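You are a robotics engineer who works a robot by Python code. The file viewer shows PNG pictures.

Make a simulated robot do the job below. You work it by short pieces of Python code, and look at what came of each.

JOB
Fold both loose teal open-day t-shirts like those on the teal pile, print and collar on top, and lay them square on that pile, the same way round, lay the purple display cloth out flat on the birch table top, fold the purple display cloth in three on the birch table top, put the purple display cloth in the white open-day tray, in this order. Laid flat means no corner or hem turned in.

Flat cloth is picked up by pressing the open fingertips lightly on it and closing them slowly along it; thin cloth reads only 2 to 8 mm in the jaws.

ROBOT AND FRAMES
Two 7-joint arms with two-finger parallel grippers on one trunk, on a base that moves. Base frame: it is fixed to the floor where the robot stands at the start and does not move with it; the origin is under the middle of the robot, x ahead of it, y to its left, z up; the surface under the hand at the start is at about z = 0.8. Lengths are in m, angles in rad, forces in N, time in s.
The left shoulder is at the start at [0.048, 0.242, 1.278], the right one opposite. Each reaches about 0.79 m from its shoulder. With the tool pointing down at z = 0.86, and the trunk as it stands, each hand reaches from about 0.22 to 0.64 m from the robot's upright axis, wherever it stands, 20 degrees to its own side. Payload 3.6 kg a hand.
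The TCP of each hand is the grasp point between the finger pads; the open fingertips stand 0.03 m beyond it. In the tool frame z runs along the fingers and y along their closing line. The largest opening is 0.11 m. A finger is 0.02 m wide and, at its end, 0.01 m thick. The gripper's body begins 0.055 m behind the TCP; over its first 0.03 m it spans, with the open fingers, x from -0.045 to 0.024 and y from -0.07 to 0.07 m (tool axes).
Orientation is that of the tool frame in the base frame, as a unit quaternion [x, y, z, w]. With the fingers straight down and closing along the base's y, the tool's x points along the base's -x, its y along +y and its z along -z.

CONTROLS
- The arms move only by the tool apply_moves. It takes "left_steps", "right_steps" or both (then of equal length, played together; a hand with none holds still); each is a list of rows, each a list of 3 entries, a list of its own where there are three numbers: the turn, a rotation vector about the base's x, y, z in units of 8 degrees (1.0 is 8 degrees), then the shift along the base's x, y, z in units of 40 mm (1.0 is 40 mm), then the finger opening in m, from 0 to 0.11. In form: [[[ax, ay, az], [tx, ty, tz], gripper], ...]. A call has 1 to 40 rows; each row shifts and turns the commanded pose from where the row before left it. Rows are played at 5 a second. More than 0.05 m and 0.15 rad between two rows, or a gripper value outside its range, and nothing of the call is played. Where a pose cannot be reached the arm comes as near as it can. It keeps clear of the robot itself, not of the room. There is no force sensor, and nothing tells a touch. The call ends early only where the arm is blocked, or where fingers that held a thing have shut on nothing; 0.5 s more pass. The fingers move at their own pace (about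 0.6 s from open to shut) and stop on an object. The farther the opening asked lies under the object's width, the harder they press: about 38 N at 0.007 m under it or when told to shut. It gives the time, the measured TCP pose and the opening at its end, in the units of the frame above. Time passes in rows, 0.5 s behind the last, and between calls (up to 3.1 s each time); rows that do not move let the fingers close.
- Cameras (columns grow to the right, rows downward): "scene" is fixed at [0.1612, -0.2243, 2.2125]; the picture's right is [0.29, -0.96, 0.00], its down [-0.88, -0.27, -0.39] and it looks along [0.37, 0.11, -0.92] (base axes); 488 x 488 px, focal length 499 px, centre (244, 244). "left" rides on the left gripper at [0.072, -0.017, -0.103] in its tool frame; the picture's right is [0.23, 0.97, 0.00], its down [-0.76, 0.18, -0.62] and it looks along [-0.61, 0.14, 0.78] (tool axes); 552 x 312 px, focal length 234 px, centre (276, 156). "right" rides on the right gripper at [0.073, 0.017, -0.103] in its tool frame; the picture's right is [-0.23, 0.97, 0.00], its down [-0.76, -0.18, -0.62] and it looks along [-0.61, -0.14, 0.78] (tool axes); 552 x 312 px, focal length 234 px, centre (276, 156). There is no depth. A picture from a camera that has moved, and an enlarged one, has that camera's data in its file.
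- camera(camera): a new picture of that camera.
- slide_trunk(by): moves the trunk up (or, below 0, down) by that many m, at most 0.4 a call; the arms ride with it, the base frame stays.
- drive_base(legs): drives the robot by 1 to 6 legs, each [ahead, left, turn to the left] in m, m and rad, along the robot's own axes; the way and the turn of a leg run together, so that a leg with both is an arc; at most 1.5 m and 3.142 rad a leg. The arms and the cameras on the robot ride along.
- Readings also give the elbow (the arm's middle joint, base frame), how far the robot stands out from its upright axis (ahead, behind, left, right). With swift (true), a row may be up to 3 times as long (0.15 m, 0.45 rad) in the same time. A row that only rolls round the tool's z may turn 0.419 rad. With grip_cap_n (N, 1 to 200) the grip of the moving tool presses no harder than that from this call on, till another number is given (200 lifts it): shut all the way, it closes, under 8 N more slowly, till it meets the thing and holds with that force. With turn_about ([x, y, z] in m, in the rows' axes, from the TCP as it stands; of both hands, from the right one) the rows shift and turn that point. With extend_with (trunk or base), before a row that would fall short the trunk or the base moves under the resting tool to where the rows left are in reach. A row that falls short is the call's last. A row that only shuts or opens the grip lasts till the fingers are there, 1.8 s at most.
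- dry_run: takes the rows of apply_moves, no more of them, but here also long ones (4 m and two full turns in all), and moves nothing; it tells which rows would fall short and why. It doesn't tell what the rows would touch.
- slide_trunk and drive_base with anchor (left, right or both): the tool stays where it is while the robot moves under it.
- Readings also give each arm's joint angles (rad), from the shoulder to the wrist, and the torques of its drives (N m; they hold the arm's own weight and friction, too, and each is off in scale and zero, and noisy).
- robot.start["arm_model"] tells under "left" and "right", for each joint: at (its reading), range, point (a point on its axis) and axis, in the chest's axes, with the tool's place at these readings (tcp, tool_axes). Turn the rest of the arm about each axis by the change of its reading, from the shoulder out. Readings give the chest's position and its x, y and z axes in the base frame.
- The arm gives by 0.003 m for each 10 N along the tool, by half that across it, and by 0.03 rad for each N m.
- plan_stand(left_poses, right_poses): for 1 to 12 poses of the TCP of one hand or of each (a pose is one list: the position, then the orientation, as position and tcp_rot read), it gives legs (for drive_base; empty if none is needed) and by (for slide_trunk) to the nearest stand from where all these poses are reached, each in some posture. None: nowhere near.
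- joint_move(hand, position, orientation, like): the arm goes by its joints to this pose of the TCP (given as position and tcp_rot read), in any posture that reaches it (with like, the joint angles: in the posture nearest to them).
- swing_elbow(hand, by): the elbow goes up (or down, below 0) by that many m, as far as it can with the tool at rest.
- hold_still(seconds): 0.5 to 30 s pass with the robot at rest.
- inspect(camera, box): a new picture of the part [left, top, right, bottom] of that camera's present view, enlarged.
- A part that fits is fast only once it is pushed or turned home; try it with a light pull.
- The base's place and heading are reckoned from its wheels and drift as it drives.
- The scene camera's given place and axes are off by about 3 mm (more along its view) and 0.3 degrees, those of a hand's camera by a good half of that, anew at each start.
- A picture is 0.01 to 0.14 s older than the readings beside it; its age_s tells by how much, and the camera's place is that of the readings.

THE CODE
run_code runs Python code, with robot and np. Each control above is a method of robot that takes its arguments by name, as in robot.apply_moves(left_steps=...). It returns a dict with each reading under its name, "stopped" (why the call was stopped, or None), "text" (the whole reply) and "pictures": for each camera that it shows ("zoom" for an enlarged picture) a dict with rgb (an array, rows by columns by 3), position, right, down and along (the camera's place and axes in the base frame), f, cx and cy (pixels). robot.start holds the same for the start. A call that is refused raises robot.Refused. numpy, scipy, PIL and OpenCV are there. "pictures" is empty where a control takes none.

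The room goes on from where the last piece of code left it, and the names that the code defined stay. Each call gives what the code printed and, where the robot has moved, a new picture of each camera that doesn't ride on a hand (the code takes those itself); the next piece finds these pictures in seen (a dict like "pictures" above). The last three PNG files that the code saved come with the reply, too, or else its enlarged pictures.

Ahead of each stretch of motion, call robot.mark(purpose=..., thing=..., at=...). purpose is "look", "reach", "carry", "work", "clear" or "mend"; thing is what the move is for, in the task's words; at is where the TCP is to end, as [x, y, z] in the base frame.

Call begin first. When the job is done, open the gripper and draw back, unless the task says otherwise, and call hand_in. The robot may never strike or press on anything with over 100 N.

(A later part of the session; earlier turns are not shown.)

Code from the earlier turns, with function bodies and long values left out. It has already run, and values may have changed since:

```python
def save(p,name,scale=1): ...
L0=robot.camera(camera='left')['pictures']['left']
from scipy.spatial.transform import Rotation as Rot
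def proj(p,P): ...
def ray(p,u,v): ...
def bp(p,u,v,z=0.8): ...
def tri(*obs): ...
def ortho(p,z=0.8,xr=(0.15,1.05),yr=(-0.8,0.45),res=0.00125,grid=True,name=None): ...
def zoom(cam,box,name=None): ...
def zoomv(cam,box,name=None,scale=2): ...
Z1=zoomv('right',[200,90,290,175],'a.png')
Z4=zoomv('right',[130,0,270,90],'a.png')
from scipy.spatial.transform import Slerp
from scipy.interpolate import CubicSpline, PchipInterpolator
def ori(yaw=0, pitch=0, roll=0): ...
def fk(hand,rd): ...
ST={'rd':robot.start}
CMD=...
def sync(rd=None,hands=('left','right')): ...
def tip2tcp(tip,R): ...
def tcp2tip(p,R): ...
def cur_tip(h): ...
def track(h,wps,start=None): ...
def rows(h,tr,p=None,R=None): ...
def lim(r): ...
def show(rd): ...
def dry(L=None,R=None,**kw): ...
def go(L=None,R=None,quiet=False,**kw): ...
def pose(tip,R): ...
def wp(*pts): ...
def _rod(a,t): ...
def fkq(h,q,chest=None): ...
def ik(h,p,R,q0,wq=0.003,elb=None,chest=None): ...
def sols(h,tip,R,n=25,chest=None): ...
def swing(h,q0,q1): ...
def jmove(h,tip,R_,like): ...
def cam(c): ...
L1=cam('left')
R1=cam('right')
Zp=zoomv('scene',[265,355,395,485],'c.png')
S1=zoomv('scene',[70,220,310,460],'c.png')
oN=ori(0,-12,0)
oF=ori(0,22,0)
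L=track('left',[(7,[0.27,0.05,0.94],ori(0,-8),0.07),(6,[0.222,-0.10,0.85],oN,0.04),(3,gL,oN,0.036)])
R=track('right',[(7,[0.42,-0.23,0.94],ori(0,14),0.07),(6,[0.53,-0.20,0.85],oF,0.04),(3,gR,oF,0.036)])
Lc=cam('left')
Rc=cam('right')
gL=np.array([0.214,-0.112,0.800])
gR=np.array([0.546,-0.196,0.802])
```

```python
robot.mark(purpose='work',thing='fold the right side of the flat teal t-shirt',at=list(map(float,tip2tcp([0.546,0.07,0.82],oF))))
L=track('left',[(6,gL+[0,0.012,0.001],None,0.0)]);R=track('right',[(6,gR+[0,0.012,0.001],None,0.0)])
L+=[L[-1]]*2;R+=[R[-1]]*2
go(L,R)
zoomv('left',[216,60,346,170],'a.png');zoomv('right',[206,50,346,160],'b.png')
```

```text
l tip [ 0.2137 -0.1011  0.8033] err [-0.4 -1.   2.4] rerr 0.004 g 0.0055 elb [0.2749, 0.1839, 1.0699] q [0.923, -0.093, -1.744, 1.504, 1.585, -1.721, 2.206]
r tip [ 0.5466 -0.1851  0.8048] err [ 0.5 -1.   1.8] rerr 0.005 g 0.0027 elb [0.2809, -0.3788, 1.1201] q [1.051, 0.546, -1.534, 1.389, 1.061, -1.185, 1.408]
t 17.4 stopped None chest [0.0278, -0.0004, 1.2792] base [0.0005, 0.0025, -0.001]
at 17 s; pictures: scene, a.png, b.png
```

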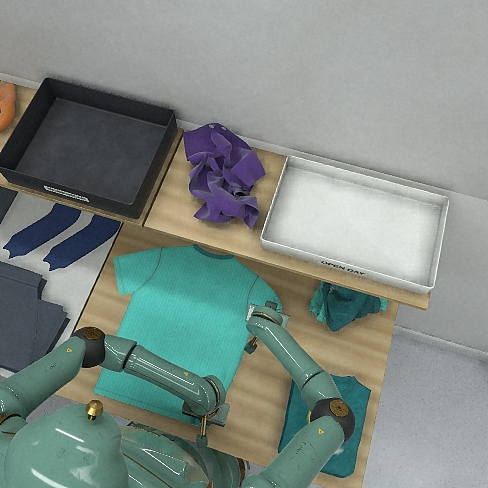

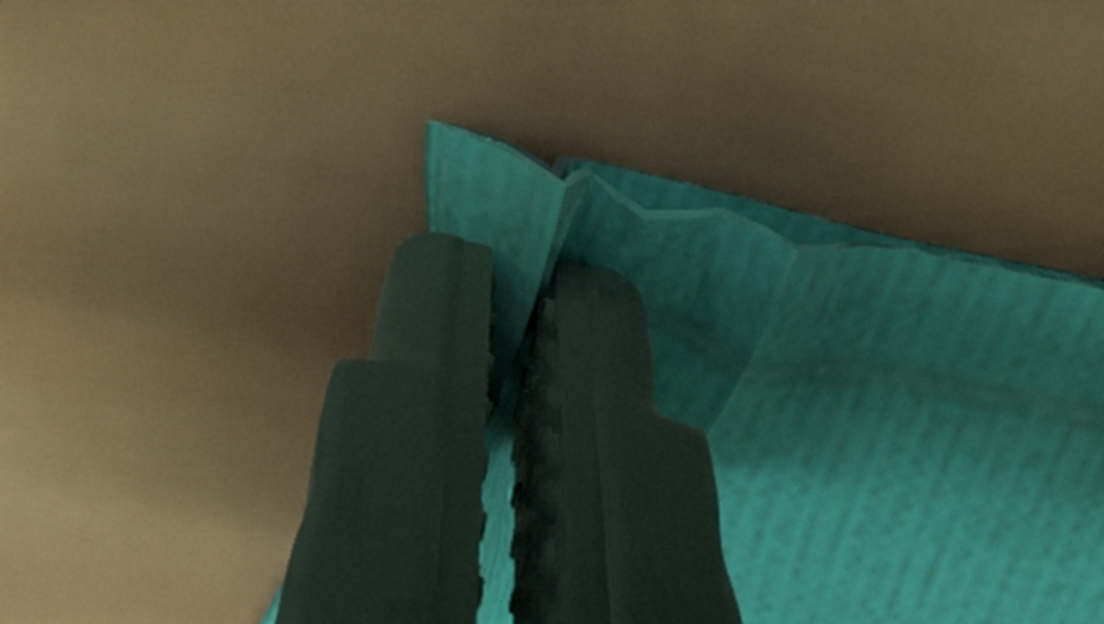

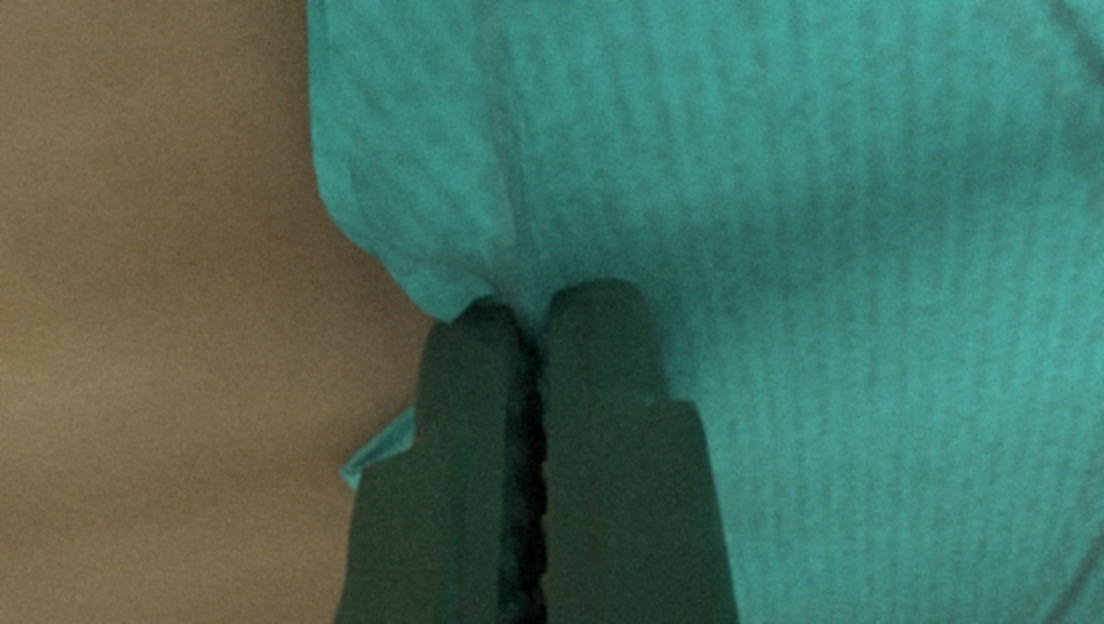

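```python
L=track('left',[(3,[0.214,-0.090,0.825],None,None),(4,[0.214,-0.056,0.846],None,None)])
R=track('right',[(3,[0.544,-0.155,0.862],None,None),(4,[0.542,-0.062,0.912],None,None)])
go(L,R)
save(cam('left'),'a.png',2);save(cam('right'),'b.png',2);zoomv('scene',[70,220,310,460],'c.png')
```

```text
l tip [ 0.2139 -0.0561  0.846 ] err [-0.2 -0.2  0.1] rerr 0.004 g 0.0035 elb [0.3001, 0.229, 1.093] q [1.03, 0.051, -1.744, 1.775, 1.681, -1.784, 2.339]
r tip [ 0.5423 -0.0621  0.9121] err [ 0.2 -0.1  0.1] rerr 0.003 g 0.0027 elb [0.3261, -0.3161, 1.1559] q [1.225, 0.333, -1.506, 1.511, 1.281, -1.593, 1.716]
t 19.3 stopped None chest [0.0281, 0.0001, 1.28] base [0.0005, 0.0025, -0.001]
at 20 s; pictures: scene, a.png, b.png, c.png
```

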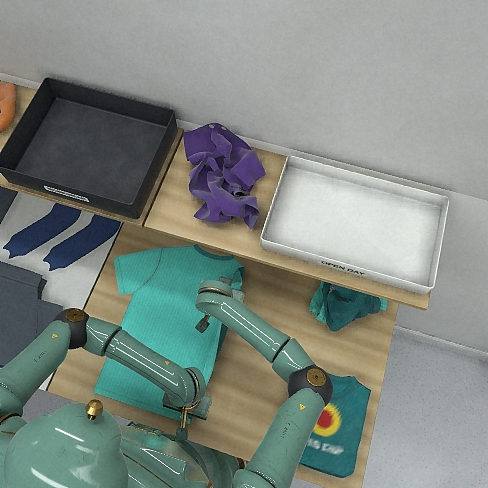

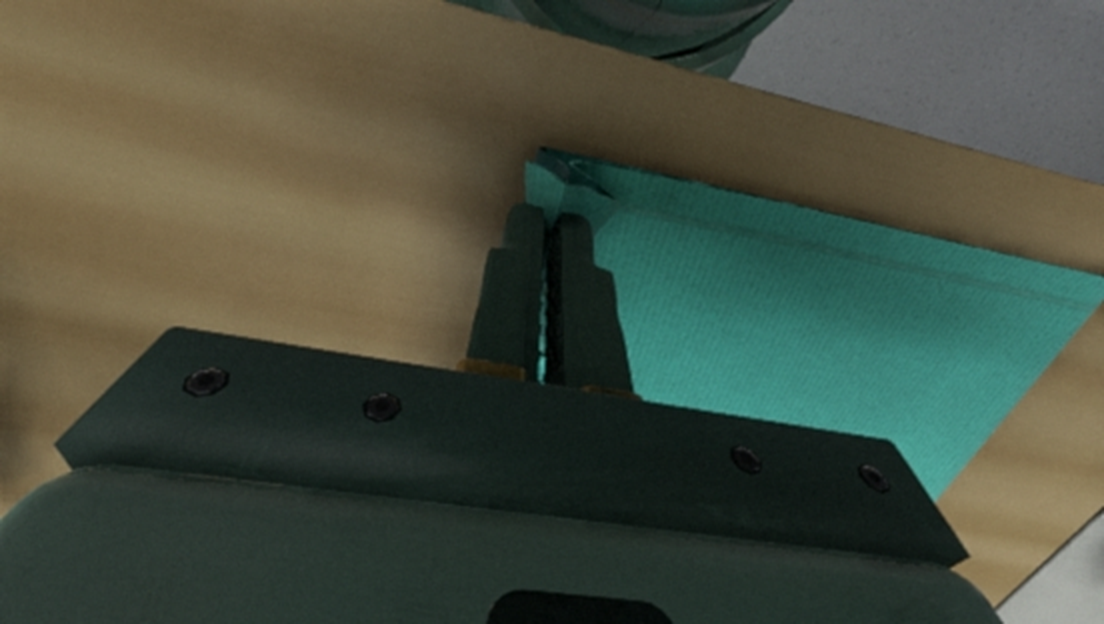

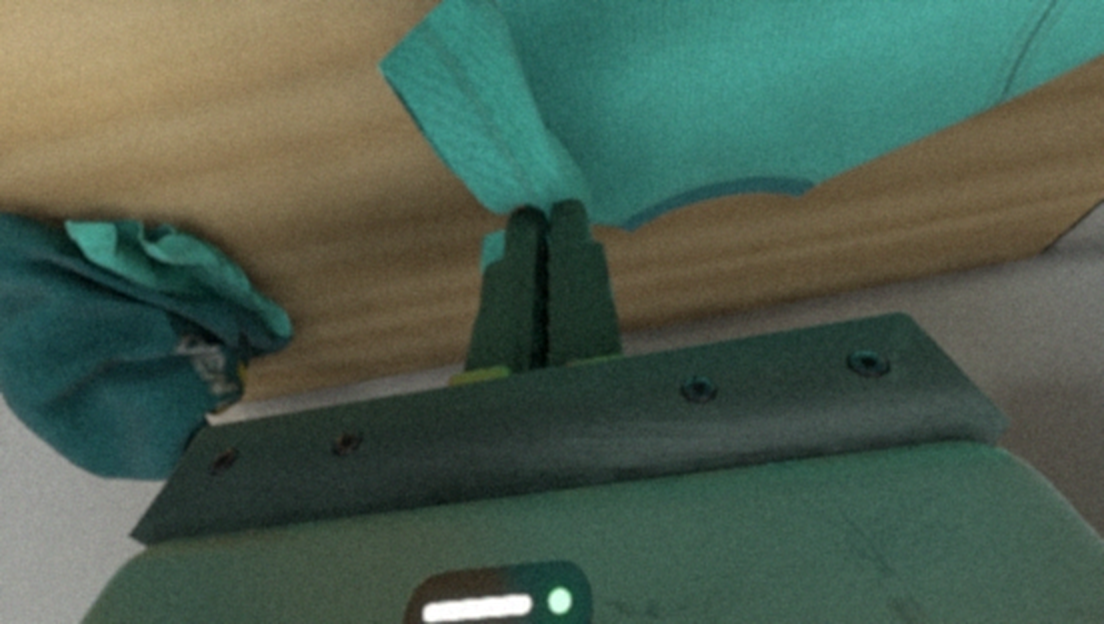

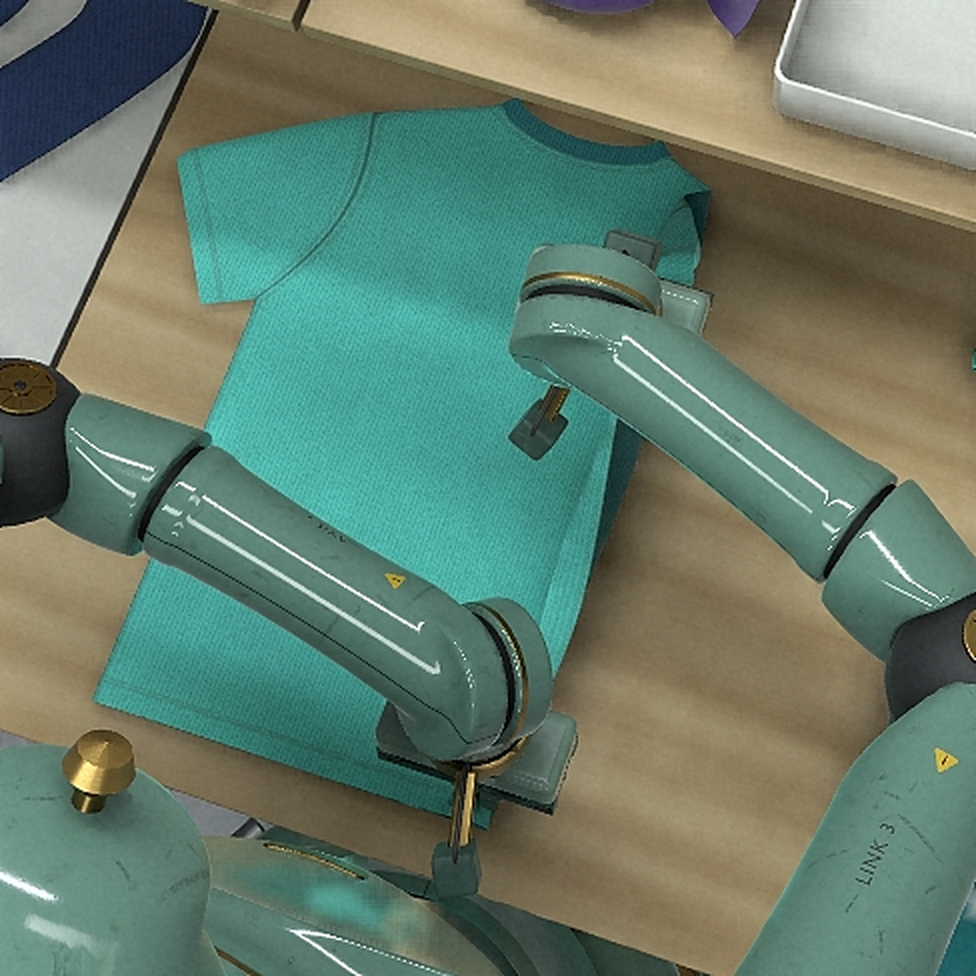

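```python
for rr in (-30,-20,-10,0):
    L=track('left',[(4,[0.214,-0.03,0.836],ori(0,-12,-20),None),(3,[0.214,-0.016,0.817],ori(0,-12,-35),None)])
    R=track('right',[(4,[0.542,0.025,0.878],ori(0,22,rr/2),None),(3,[0.544,0.063,0.822],ori(0,22,rr),None)])
    print(rr);dry(L,R)
```

```text
-30
left_steps 7 [0.011 0.087]
right_steps 7 [0.028 0.087]
right hand would fall short: row 6, 7 (row 6: joint 2 at its end (1 is at the shoulder); short by 0.016 m and 0.052 rad; the last pose is in reach with the trunk moved by -0.2 m; with extend_with the robot looks for a place from which the rows are in reach)
-20
left_steps 7 [0.011 0.087]
right_steps 7 [0.027 0.058]
right hand would fall short: row 7 (row 7: joint 2 at its end (1 is at the shoulder); short by 0.021 m and 0.052 rad; the last pose is in reach with the trunk moved by -0.15 m; with extend_with the robot looks for a place from which the rows are in reach)
-10
left_steps 7 [0.011 0.087]
right_steps 7 [0.027 0.029]
every row is in reach
0
left_steps 7 [0.011 0.087]
right_steps 7 [0.026 0.   ]
every row is in reach
at 21 s; pictures: scene
```

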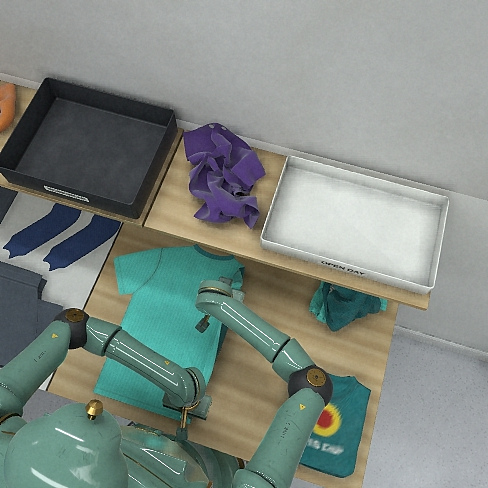

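```python
L=track('left',[(4,[0.214,-0.03,0.836],ori(0,-12,-20),None),(4,[0.214,-0.016,0.817],ori(0,-12,-35),None)])
R=track('right',[(4,[0.542,0.022,0.880],ori(0,22,-5),None),(4,[0.544,0.063,0.822],ori(0,22,-10),None)])
go(L,R)
save(cam('left'),'a.png',2);save(cam('right'),'b.png',2)
def sortho(name='c.png',z=0.805,box=[70,220,310,460],**kw):
    p=robot.inspect(camera='scene',box=box)['pictures']['zoom'];p=dict(p);p['position']=np.array(p['position'])+SOFF
    kw.setdefault('xr',(0.13,0.73));kw.setdefault('yr',(-0.3,0.38));kw.setdefault('res',0.0007)
    ortho(p,z=z,name=name,**kw);return p
SOFF=np.array([0.003,0.003,0])
sortho();
```

```text
l tip [ 0.2143 -0.0157  0.8173] err [0.4 0.3 0.3] rerr 0.006 g 0.0034 elb [0.204, 0.387, 1.0481] q [0.67, 0.574, -1.515, 1.977, 1.279, -1.066, 1.518]
r tip [0.5442 0.0632 0.8219] err [ 0.2  0.2 -0.1] rerr 0.005 g 0.0025 elb [0.292, -0.11, 1.1319] q [1.115, -0.342, -1.628, 0.56, 1.131, -1.393, 1.517]
t 22.7 stopped None chest [0.0283, 0.0001, 1.2792] base [0.0005, 0.0025, -0.001]
at 23 s; pictures: scene, a.png, b.png, c.png
```

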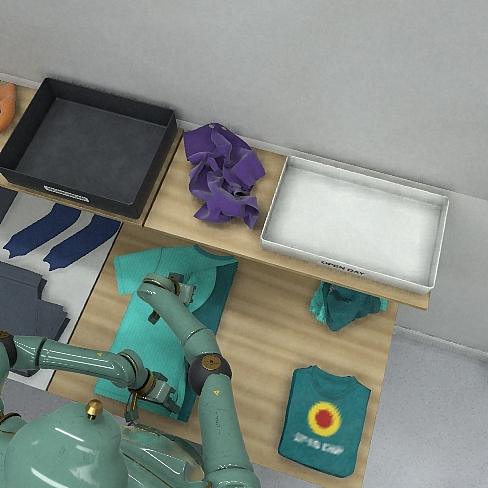

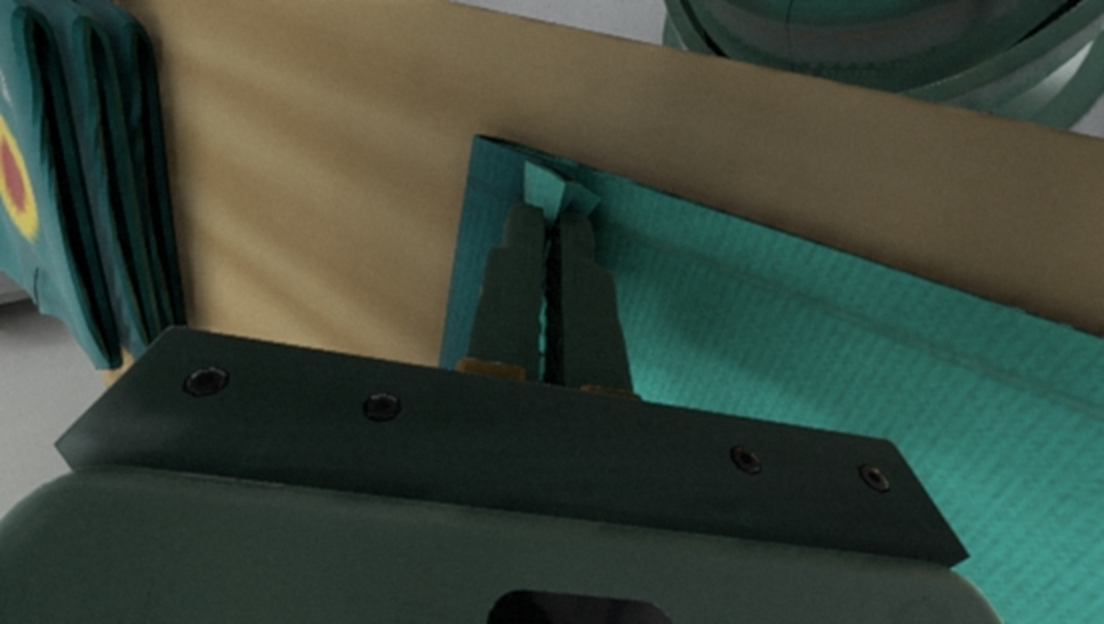

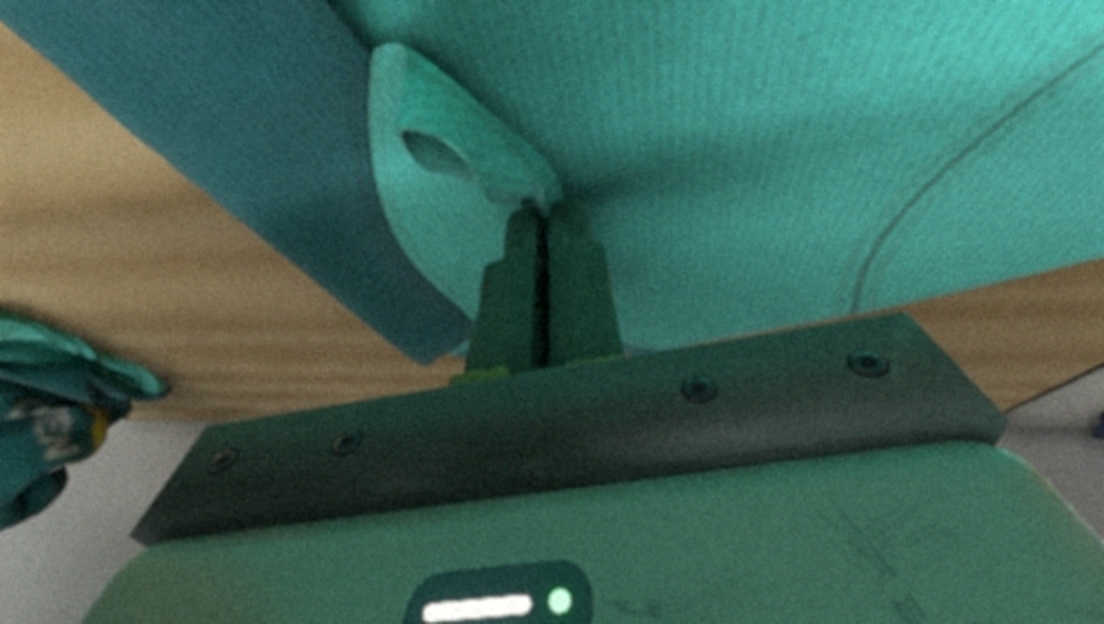

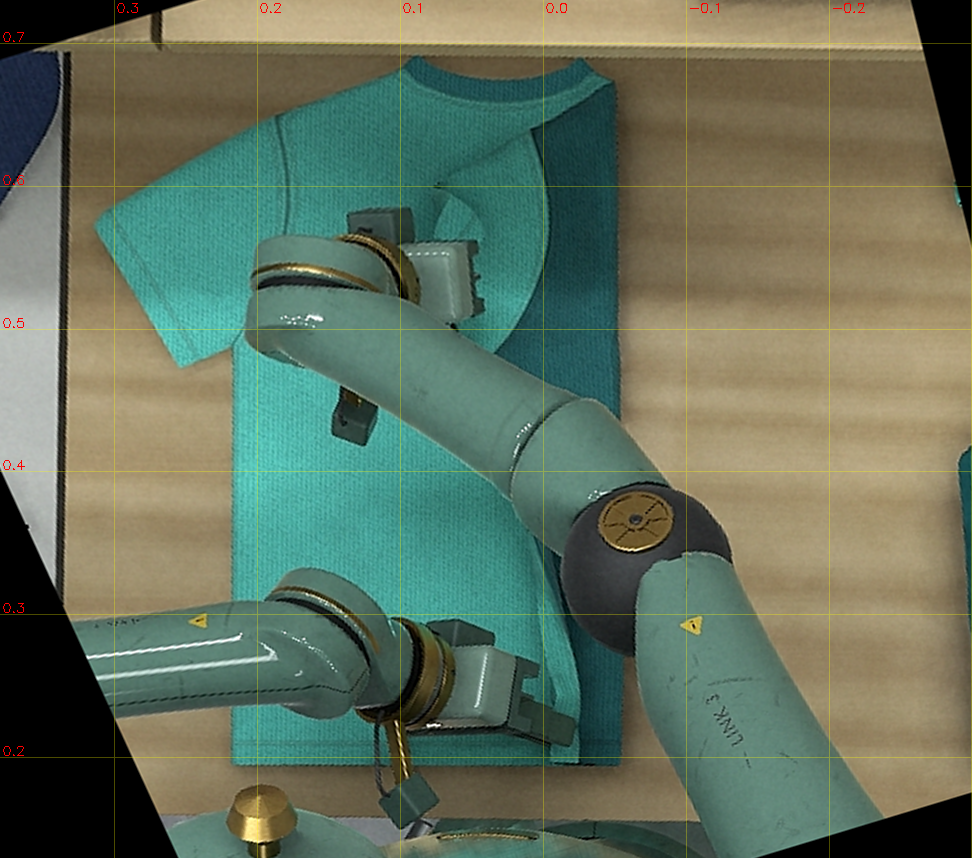

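```python
PILE0=sortho('a.png',z=0.84,box=[265,355,395,485],xr=(0.14,0.5),yr=(-0.58,-0.24),res=0.0004)
zoomv('left',[0,0,130,190],'b.png')
robot.mark(purpose='clear',thing='right side of the teal t-shirt',at=list(map(float,tip2tcp([0.52,0.06,0.89],oF))))
L=track('left',[(3,[0.214,-0.008,0.824],None,0.03),(4,[0.23,0.03,0.87],ori(0,-10,-20),0.04),(5,[0.34,0.22,0.90],ori(0,5,0),0.04)])
R=track('right',[(3,[0.544,0.068,0.828],None,0.03),(4,[0.52,0.06,0.885],ori(0,18,-3),0.04),(5,[0.40,-0.02,0.91],ori(0,5,5),0.04)])
dry(L,R)
go(L,R)
sortho();
```

```text
left_steps 12 [0.058 0.087]
right_steps 12 [0.039 0.053]
every row is in reach
Traceback (most recent call last):
  File "code23", line 8, in <module>
    go(L,R)
    ~~^^^^^
  File "code7", line 44, in go
    assert a<=0.05*f and b<=0.15*f,(h,a,b)
           ^^^^^^^^^^^^^^^^^^^^^^^
AssertionError: ('left', np.float64(0.0578498992211517), np.float64(0.08710631206801006))
at 23 s; pictures: scene, a.png, b.png
```

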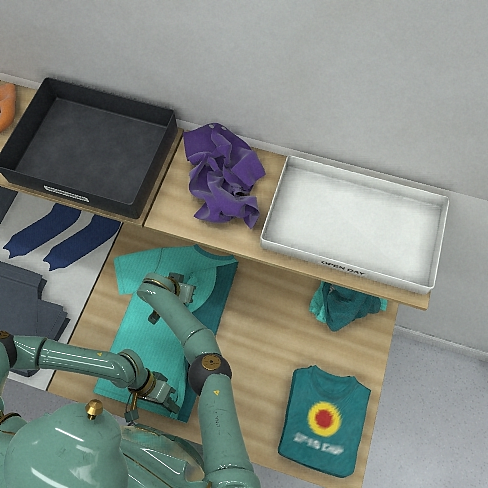

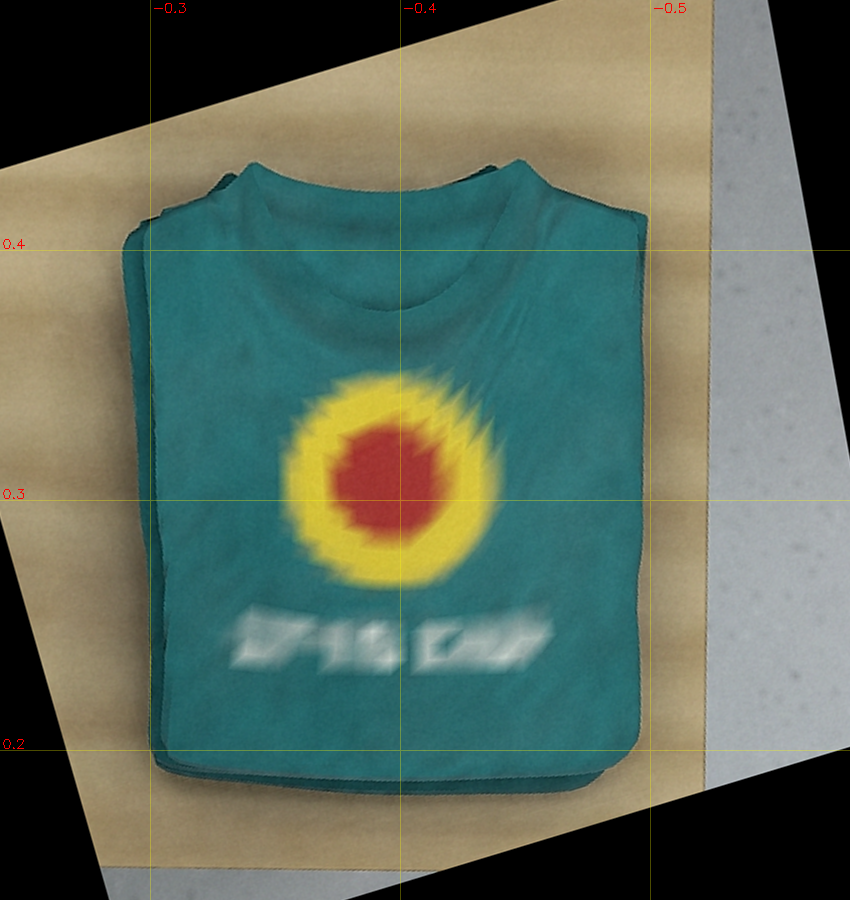

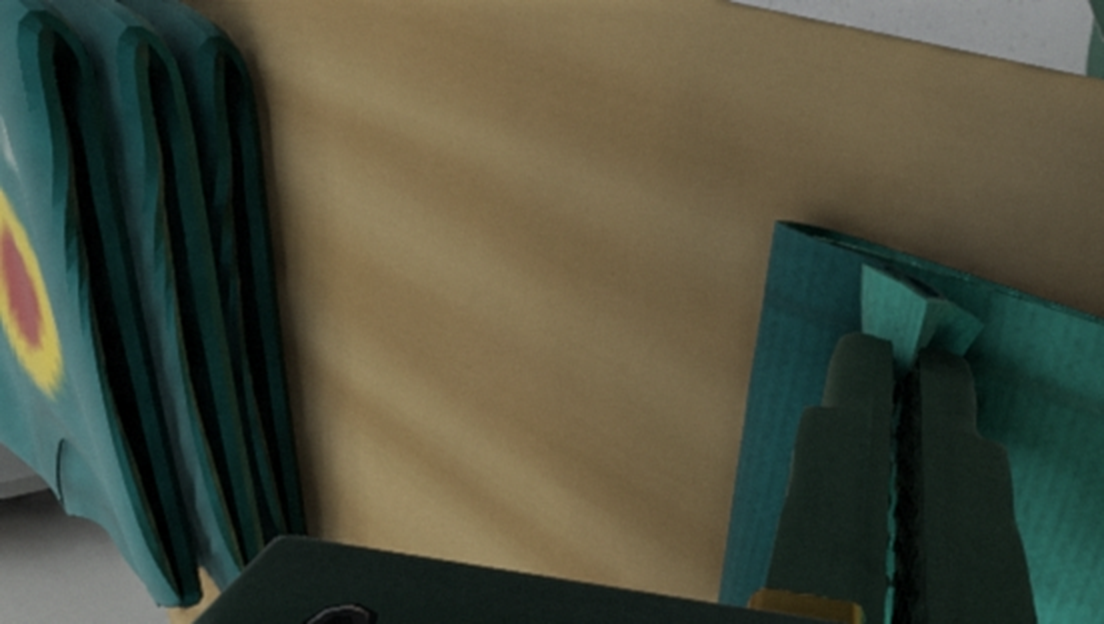

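```python
from scipy.interpolate import CubicHermiteSpline
def track(h,wps,start=None,ease=(0.6,0.5)):
    s=start or (cur_tip(h),CMD[h]['R'],CMD[h]['g'])
    ts=[0];P=[np.array(s[0],float)];Rs=[s[1]];G=[s[2]]
    for n,tip,R,g in wps:
        ts.append(ts[-1]+n);P.append(P[-1] if tip is None else np.array(tip,float));Rs.append(Rs[-1] if R is None else R);G.append(G[-1] if g is None else g)
    ts=np.array(ts,float);t=np.arange(1,int(ts[-1])+1);P=np.array(P)
    if len(ts)>2:
        D=PchipInterpolator(ts,P).derivative()(ts)
        D[0]=ease[0]*(P[1]-P[0])/(ts[1]-ts[0]);D[-1]=ease[1]*(P[-1]-P[-2])/(ts[-1]-ts[-2])
        Pp=CubicHermiteSpline(ts,P,D)(t)
    else: Pp=np.array([P[0]+(P[1]-P[0])*k/ts[-1] for k in t])
    Rr=Slerp(ts,Rot.concatenate(Rs))(t);Gg=np.interp(t,ts,G)
    return [(tip2tcp(Pp[i],Rr[i]),Rr[i],float(Gg[i])) for i in range(len(t))]
L=track('left',[(3,[0.214,-0.008,0.824],None,0.03),(4,[0.23,0.03,0.87],ori(0,-10,-20),0.04),(7,[0.36,0.24,0.90],ori(0,5,0),0.04)])
R=track('right',[(3,[0.544,0.068,0.828],None,0.03),(4,[0.52,0.06,0.885],ori(0,18,-3),0.04),(7,[0.36,-0.02,0.91],ori(0,0,5),0.04)])
dry(L,R)
go(L,R)
sortho();save(cam('left'),'a.png',2);save(cam('right'),'b.png',2)
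```

```text
left_steps 14 [0.043 0.066]
right_steps 14 [0.032 0.049]
every row is in reach
l tip [0.3599 0.2404 0.8999] err [-0.1  0.5 -0.1] rerr 0.004 g 0.0405 elb [0.2099, 0.4921, 1.181] q [1.105, 1.019, -1.513, 2.169, 1.511, -1.63, 1.686]
r tip [ 0.3605 -0.0201  0.9099] err [ 0.4 -0.1 -0.1] rerr 0.003 g 0.0405 elb [0.315, -0.3251, 1.1359] q [1.157, 0.363, -1.517, 1.887, 1.674, -1.822, 2.077]
t 26.6 stopped None chest [0.0285, 0.0002, 1.2788] base [0.0005, 0.0025, -0.001]
at 27 s; pictures: scene, c.png, a.png, b.png
```

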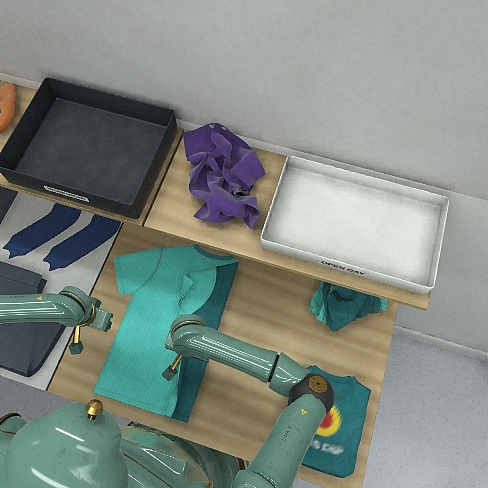

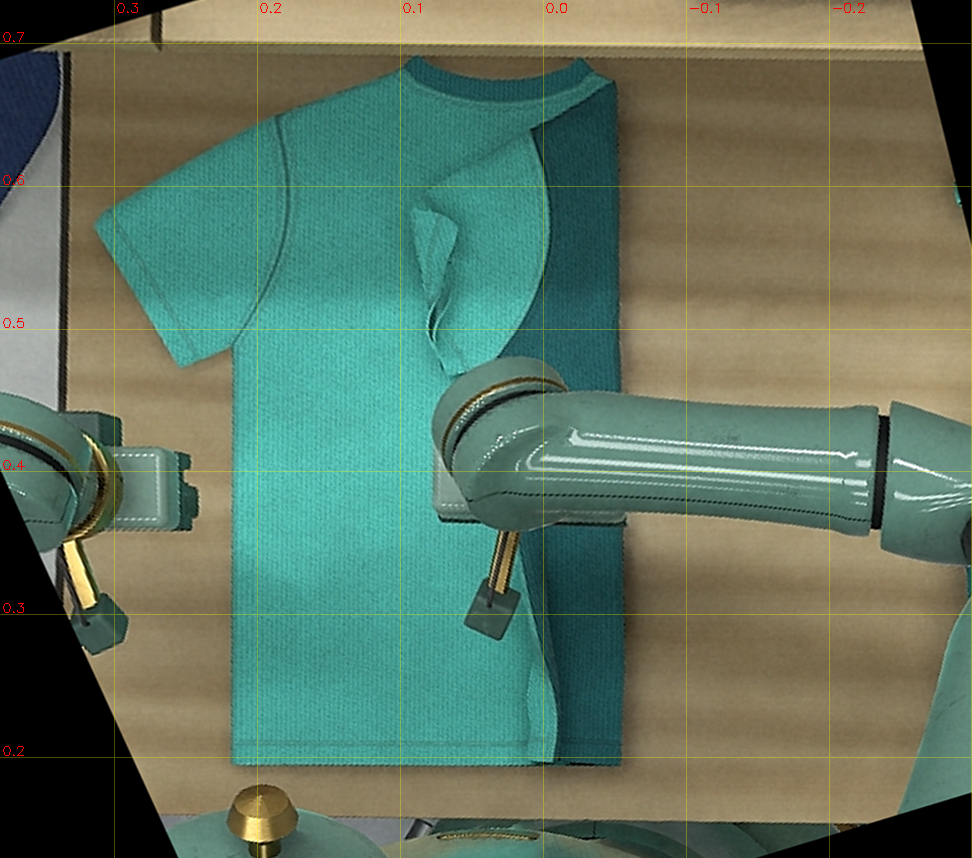

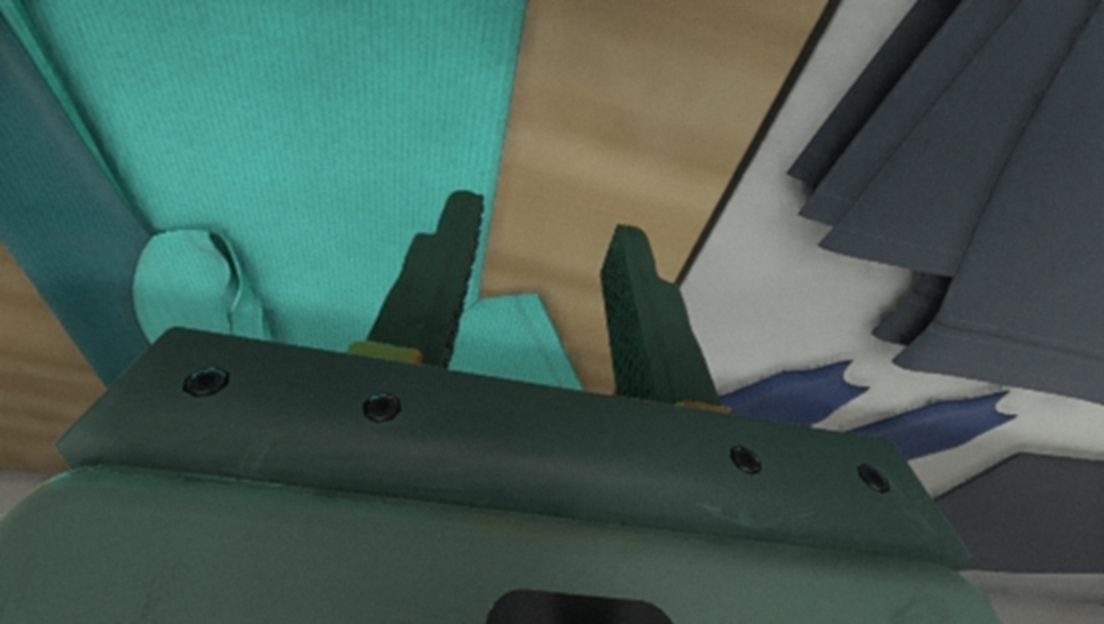

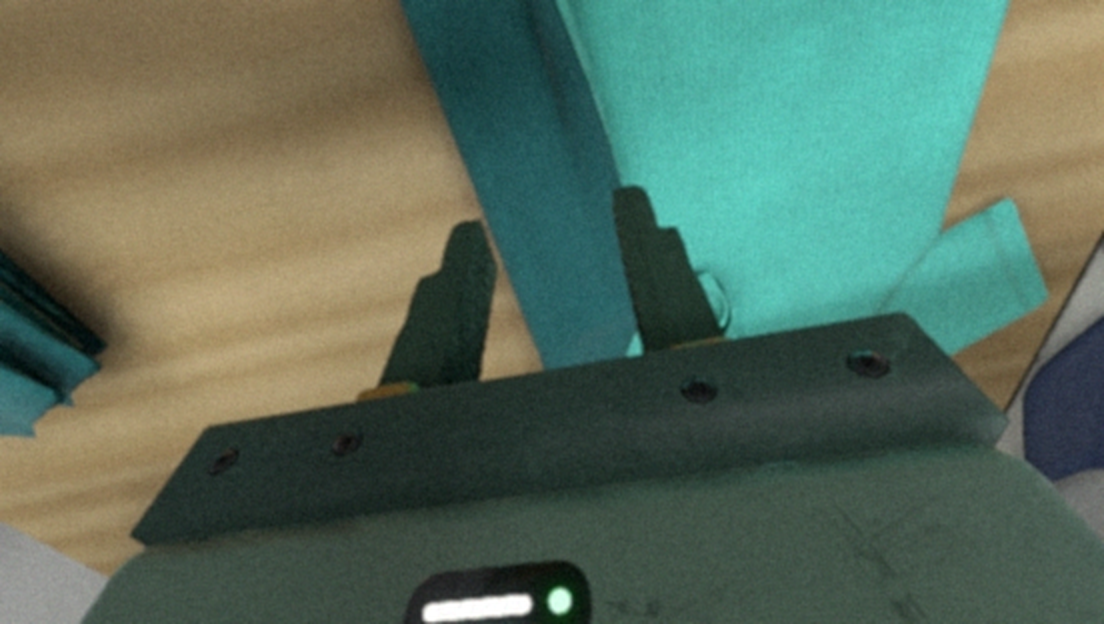

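```python
oF=ori(0,22,0)
gL=np.array([0.546,0.275,0.802]);gR=np.array([0.219,0.206,0.801])
for yaw,rl in ((90,10),(90,15),(90,20),(-70,15)):
    oH=ori(yaw,0,rl)
    L=wp(([0.50,0.275,0.86],oF),(gL,oF),([0.544,0.15,0.91],ori(0,22,10)),([0.544,0.035,0.82],ori(0,22,28)))
    R=wp(([0.26,0.15,0.86],oH),(gR,oH),([0.231,0.14,0.86],ori(yaw,0,rl+10)),([0.231,0.08,0.82],ori(yaw,0,40)))
    print(yaw,rl);dry(L,R)
```

```text
90 10
left_steps 4 [0.169 0.314]
right_steps 4 [0.201 1.573]
every row is in reach
90 15
left_steps 4 [0.169 0.314]
right_steps 4 [0.199 1.578]
every row is in reach
90 20
left_steps 4 [0.169 0.314]
right_steps 4 [0.198 1.588]
every row is in reach
-70 15
left_steps 4 [0.169 0.314]
right_steps 4 [0.199 1.233]
right hand would fall short: row 1, 2, 3 (row 1: the arm would meet the robot's body; short by 0.029 m and 0.175 rad; another posture of the arm reaches the last pose; with extend_with the robot looks for a place from which the rows are in reach)
at 27 s; pictures: scene
```

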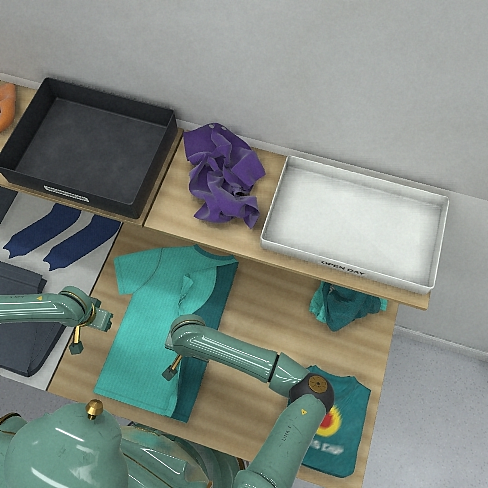

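```python
oH=ori(90,0,10)
gL=np.array([0.546,0.274,0.8025]);gR=np.array([0.219,0.207,0.8005])
L=track('left',[(8,[0.50,0.27,0.865],ori(0,18),0.034),(4,gL+[-0.003,0,0.018],oF,0.032),(3,gL,oF,0.032)])
R=track('right',[(8,[0.25,0.16,0.87],ori(62,0,9),0.034),(4,gR+[0,-0.003,0.018],oH,0.032),(3,gR,oH,0.032)])
dry(L,R)
robot.mark(purpose='reach',thing='left sleeve and hem corner of the teal t-shirt',at=list(map(float,L[-1][0])))
go(L,R)
save(cam('left'),'a.png',2);save(cam('right'),'b.png',2)
```

```text
left_steps 15 [0.021 0.028]
right_steps 15 [0.031 0.136]
every row is in reach
l tip [0.5453 0.2742 0.8034] err [-0.6  0.3  1. ] rerr 0.004 g 0.0314 elb [0.247, 0.4279, 1.124] q [0.972, 0.73, -1.408, 1.4, 1.103, -1.091, 1.161]
r tip [0.2191 0.2073 0.8016] err [0.1 0.3 1.1] rerr 0.002 g 0.0315 elb [0.2481, -0.1131, 1.0739] q [0.876, -0.332, -1.794, 1.286, 1.265, -1.515, 0.628]
t 29.9 stopped None chest [0.0281, -0.0001, 1.279] base [0.0005, 0.0025, -0.001]
at 30 s; pictures: scene, a.png, b.png
```

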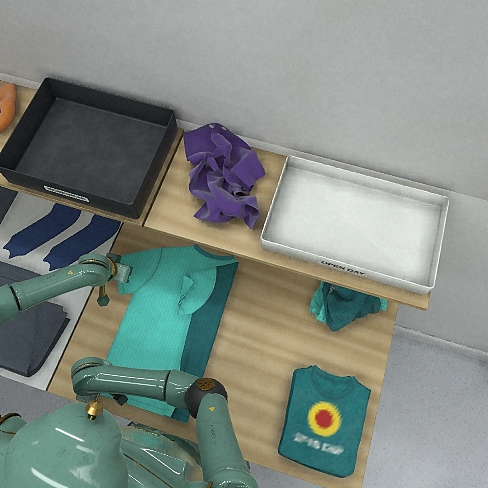

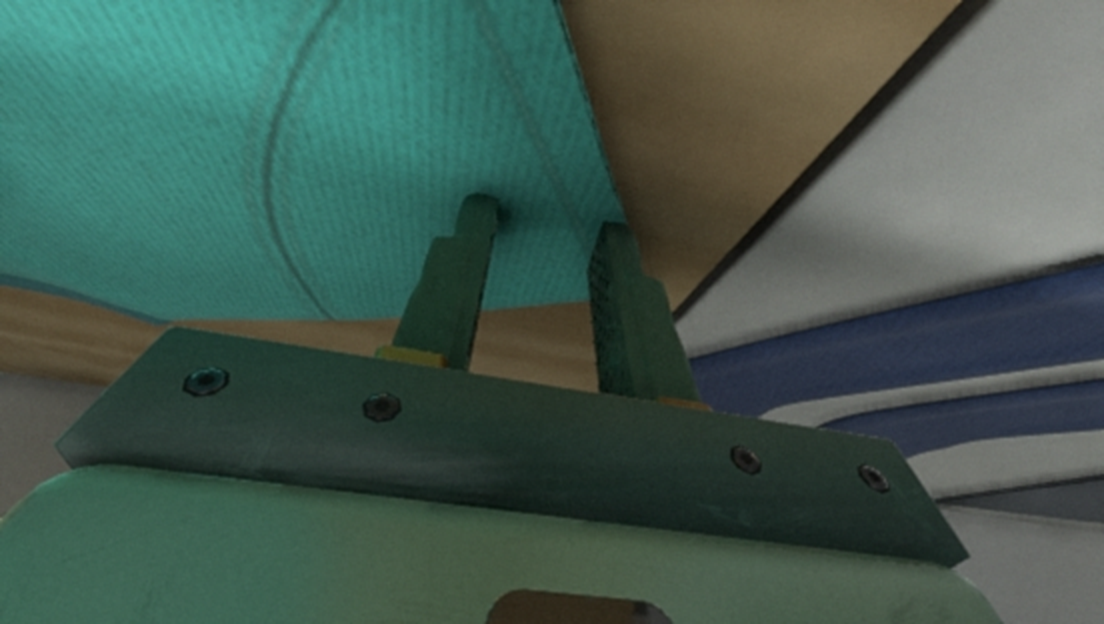

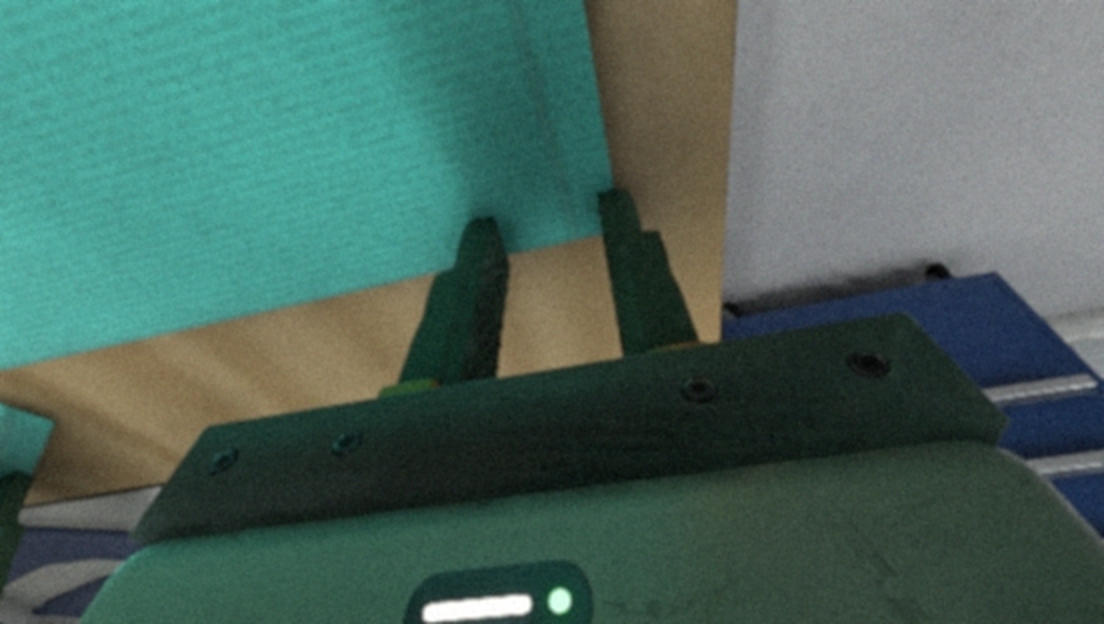

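```python
robot.mark(purpose='work',thing='fold the left side of the teal t-shirt',at=list(map(float,tip2tcp([0.544,0.033,0.82],oF))))
L=track('left',[(6,gL+[0,-0.012,-0.001],None,0.0)]);R=track('right',[(6,gR+[0.011,0,-0.001],None,0.0)])
L+=[L[-1]]*1;R+=[R[-1]]*1
rd=go(L,R)
zoomv('right',[206,50,346,160],'b.png')
if min(rd['left_grip_width'],rd['right_grip_width'])>0.0015:
    L=track('left',[(3,[0.544,0.235,0.862],None,None),(4,[0.542,0.148,0.912],ori(0,22,10),None)])
    R=track('right',[(3,[0.229,0.192,0.83],None,None),(4,[0.228,0.145,0.858],ori(90,0,24),None)])
    go(L,R)
    save(cam('left'),'a.png',2);save(cam('right'),'c.png',2)
```

```text
l tip [0.5457 0.2622 0.8029] err [-0.3  0.   1.4] rerr 0.006 g 0.0041 elb [0.251, 0.4211, 1.1201] q [0.97, 0.703, -1.408, 1.401, 1.08, -1.115, 1.199]
r tip [0.2286 0.2081 0.8017] err [-1.2  1.   2.2] rerr 0.008 g 0.0052 elb [0.2501, -0.1139, 1.0749] q [0.883, -0.328, -1.778, 1.264, 1.276, -1.497, 0.585]
t 31.4 stopped None chest [0.0275, -0.0, 1.2788] base [0.0005, 0.0025, -0.001]
l tip [0.542  0.1482 0.9119] err [ 0.   0.1 -0.1] rerr 0.002 g 0.0038 elb [0.3111, 0.3579, 1.1521] q [1.192, 0.471, -1.464, 1.593, 1.288, -1.768, 1.677]
r tip [0.2281 0.1453 0.8579] err [ 0.1  0.3 -0.1] rerr 0.002 g 0.005 elb [0.281, -0.2291, 1.0679] q [0.93, 0.052, -1.717, 1.84, 1.133, -1.424, 0.682]
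t 33.6 stopped None chest [0.0283, 0.0005, 1.2787] base [0.0005, 0.0026, -0.001]
at 34 s; pictures: scene, b.png, a.png, c.png
```

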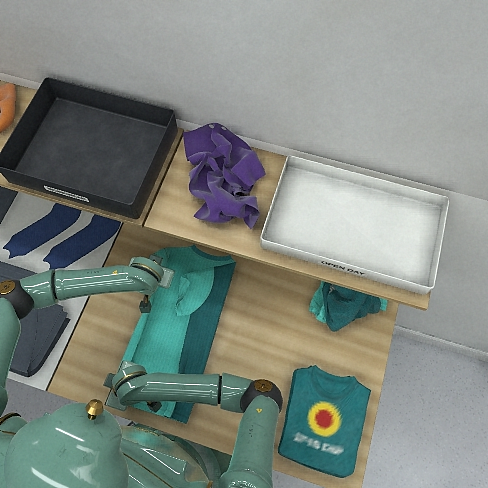

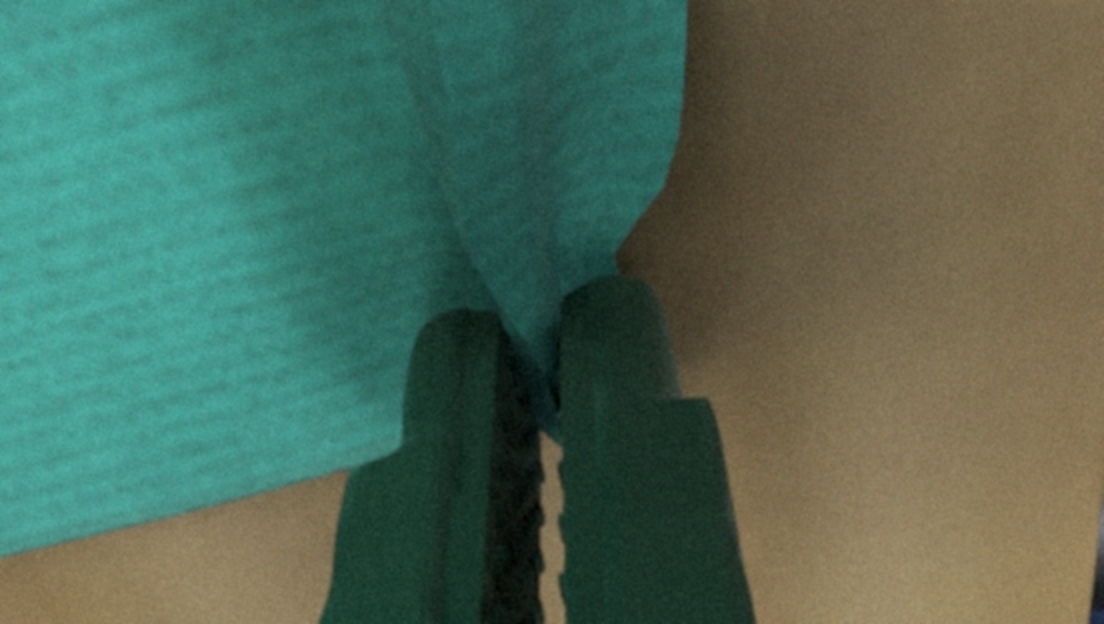

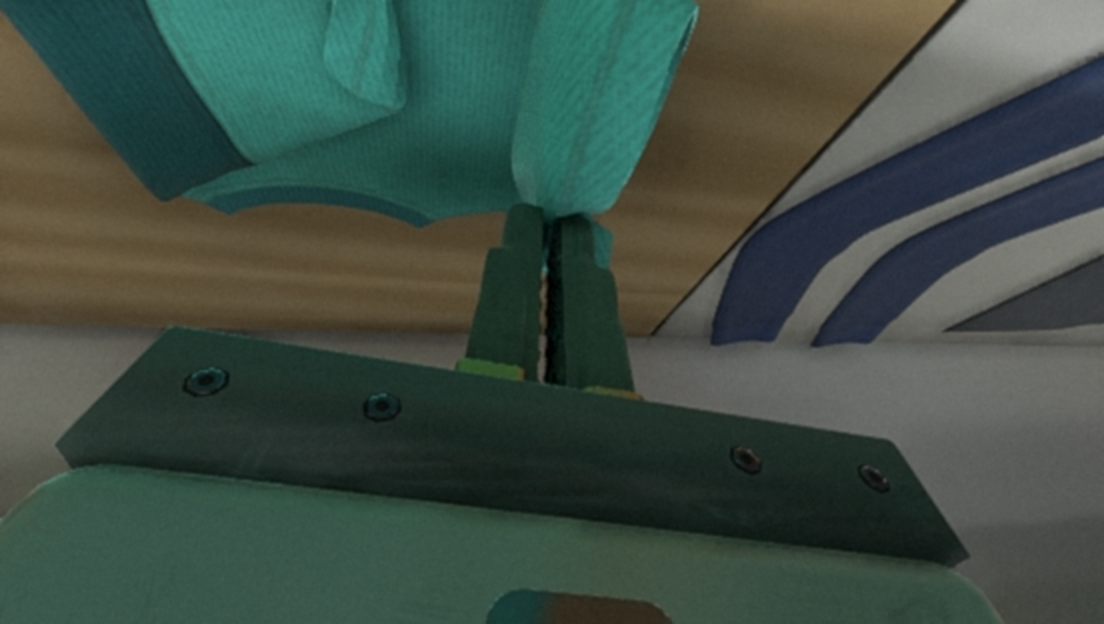

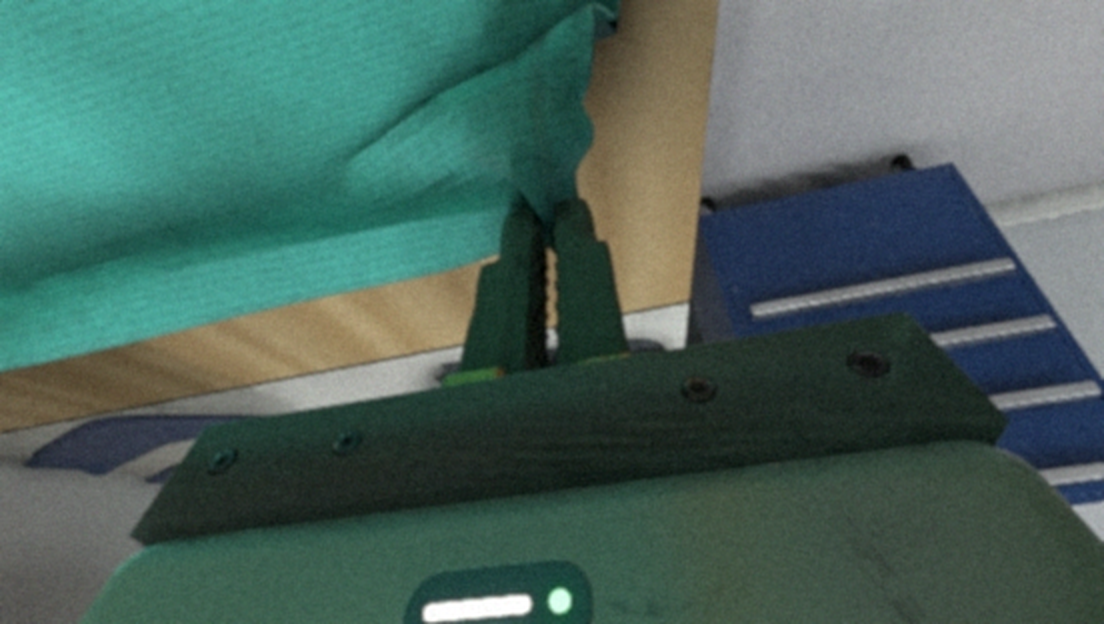

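```python
L=track('left',[(4,[0.542,0.068,0.878],ori(0,22,20),None),(4,[0.544,0.033,0.824],ori(0,22,28),None)])
R=track('right',[(4,[0.228,0.104,0.845],ori(90,0,34),None),(4,[0.228,0.086,0.820],ori(90,0,42),None)])
dry(L,R);go(L,R)
sortho();save(cam('left'),'a.png',2);save(cam('right'),'b.png',2)
```

```text
left_steps 8 [0.026 0.044]
right_steps 8 [0.014 0.044]
every row is in reach
l tip [0.5433 0.0327 0.8234] err [-0.6 -0.3 -0.6] rerr 0.007 g 0.0036 elb [0.302, 0.1498, 1.1191] q [1.098, -0.206, -1.653, 0.723, 1.126, -1.737, 1.611]
r tip [0.2281 0.085  0.8199] err [ 0.  -1.  -0.1] rerr 0.004 g 0.005 elb [0.23, -0.3448, 1.0439] q [0.754, 0.428, -1.716, 1.937, 0.752, -0.827, 0.328]
t 36.5 stopped None chest [0.0284, -0.0001, 1.2788] base [0.0005, 0.0025, -0.001]
at 37 s; pictures: scene, c.png, a.png, b.png
```

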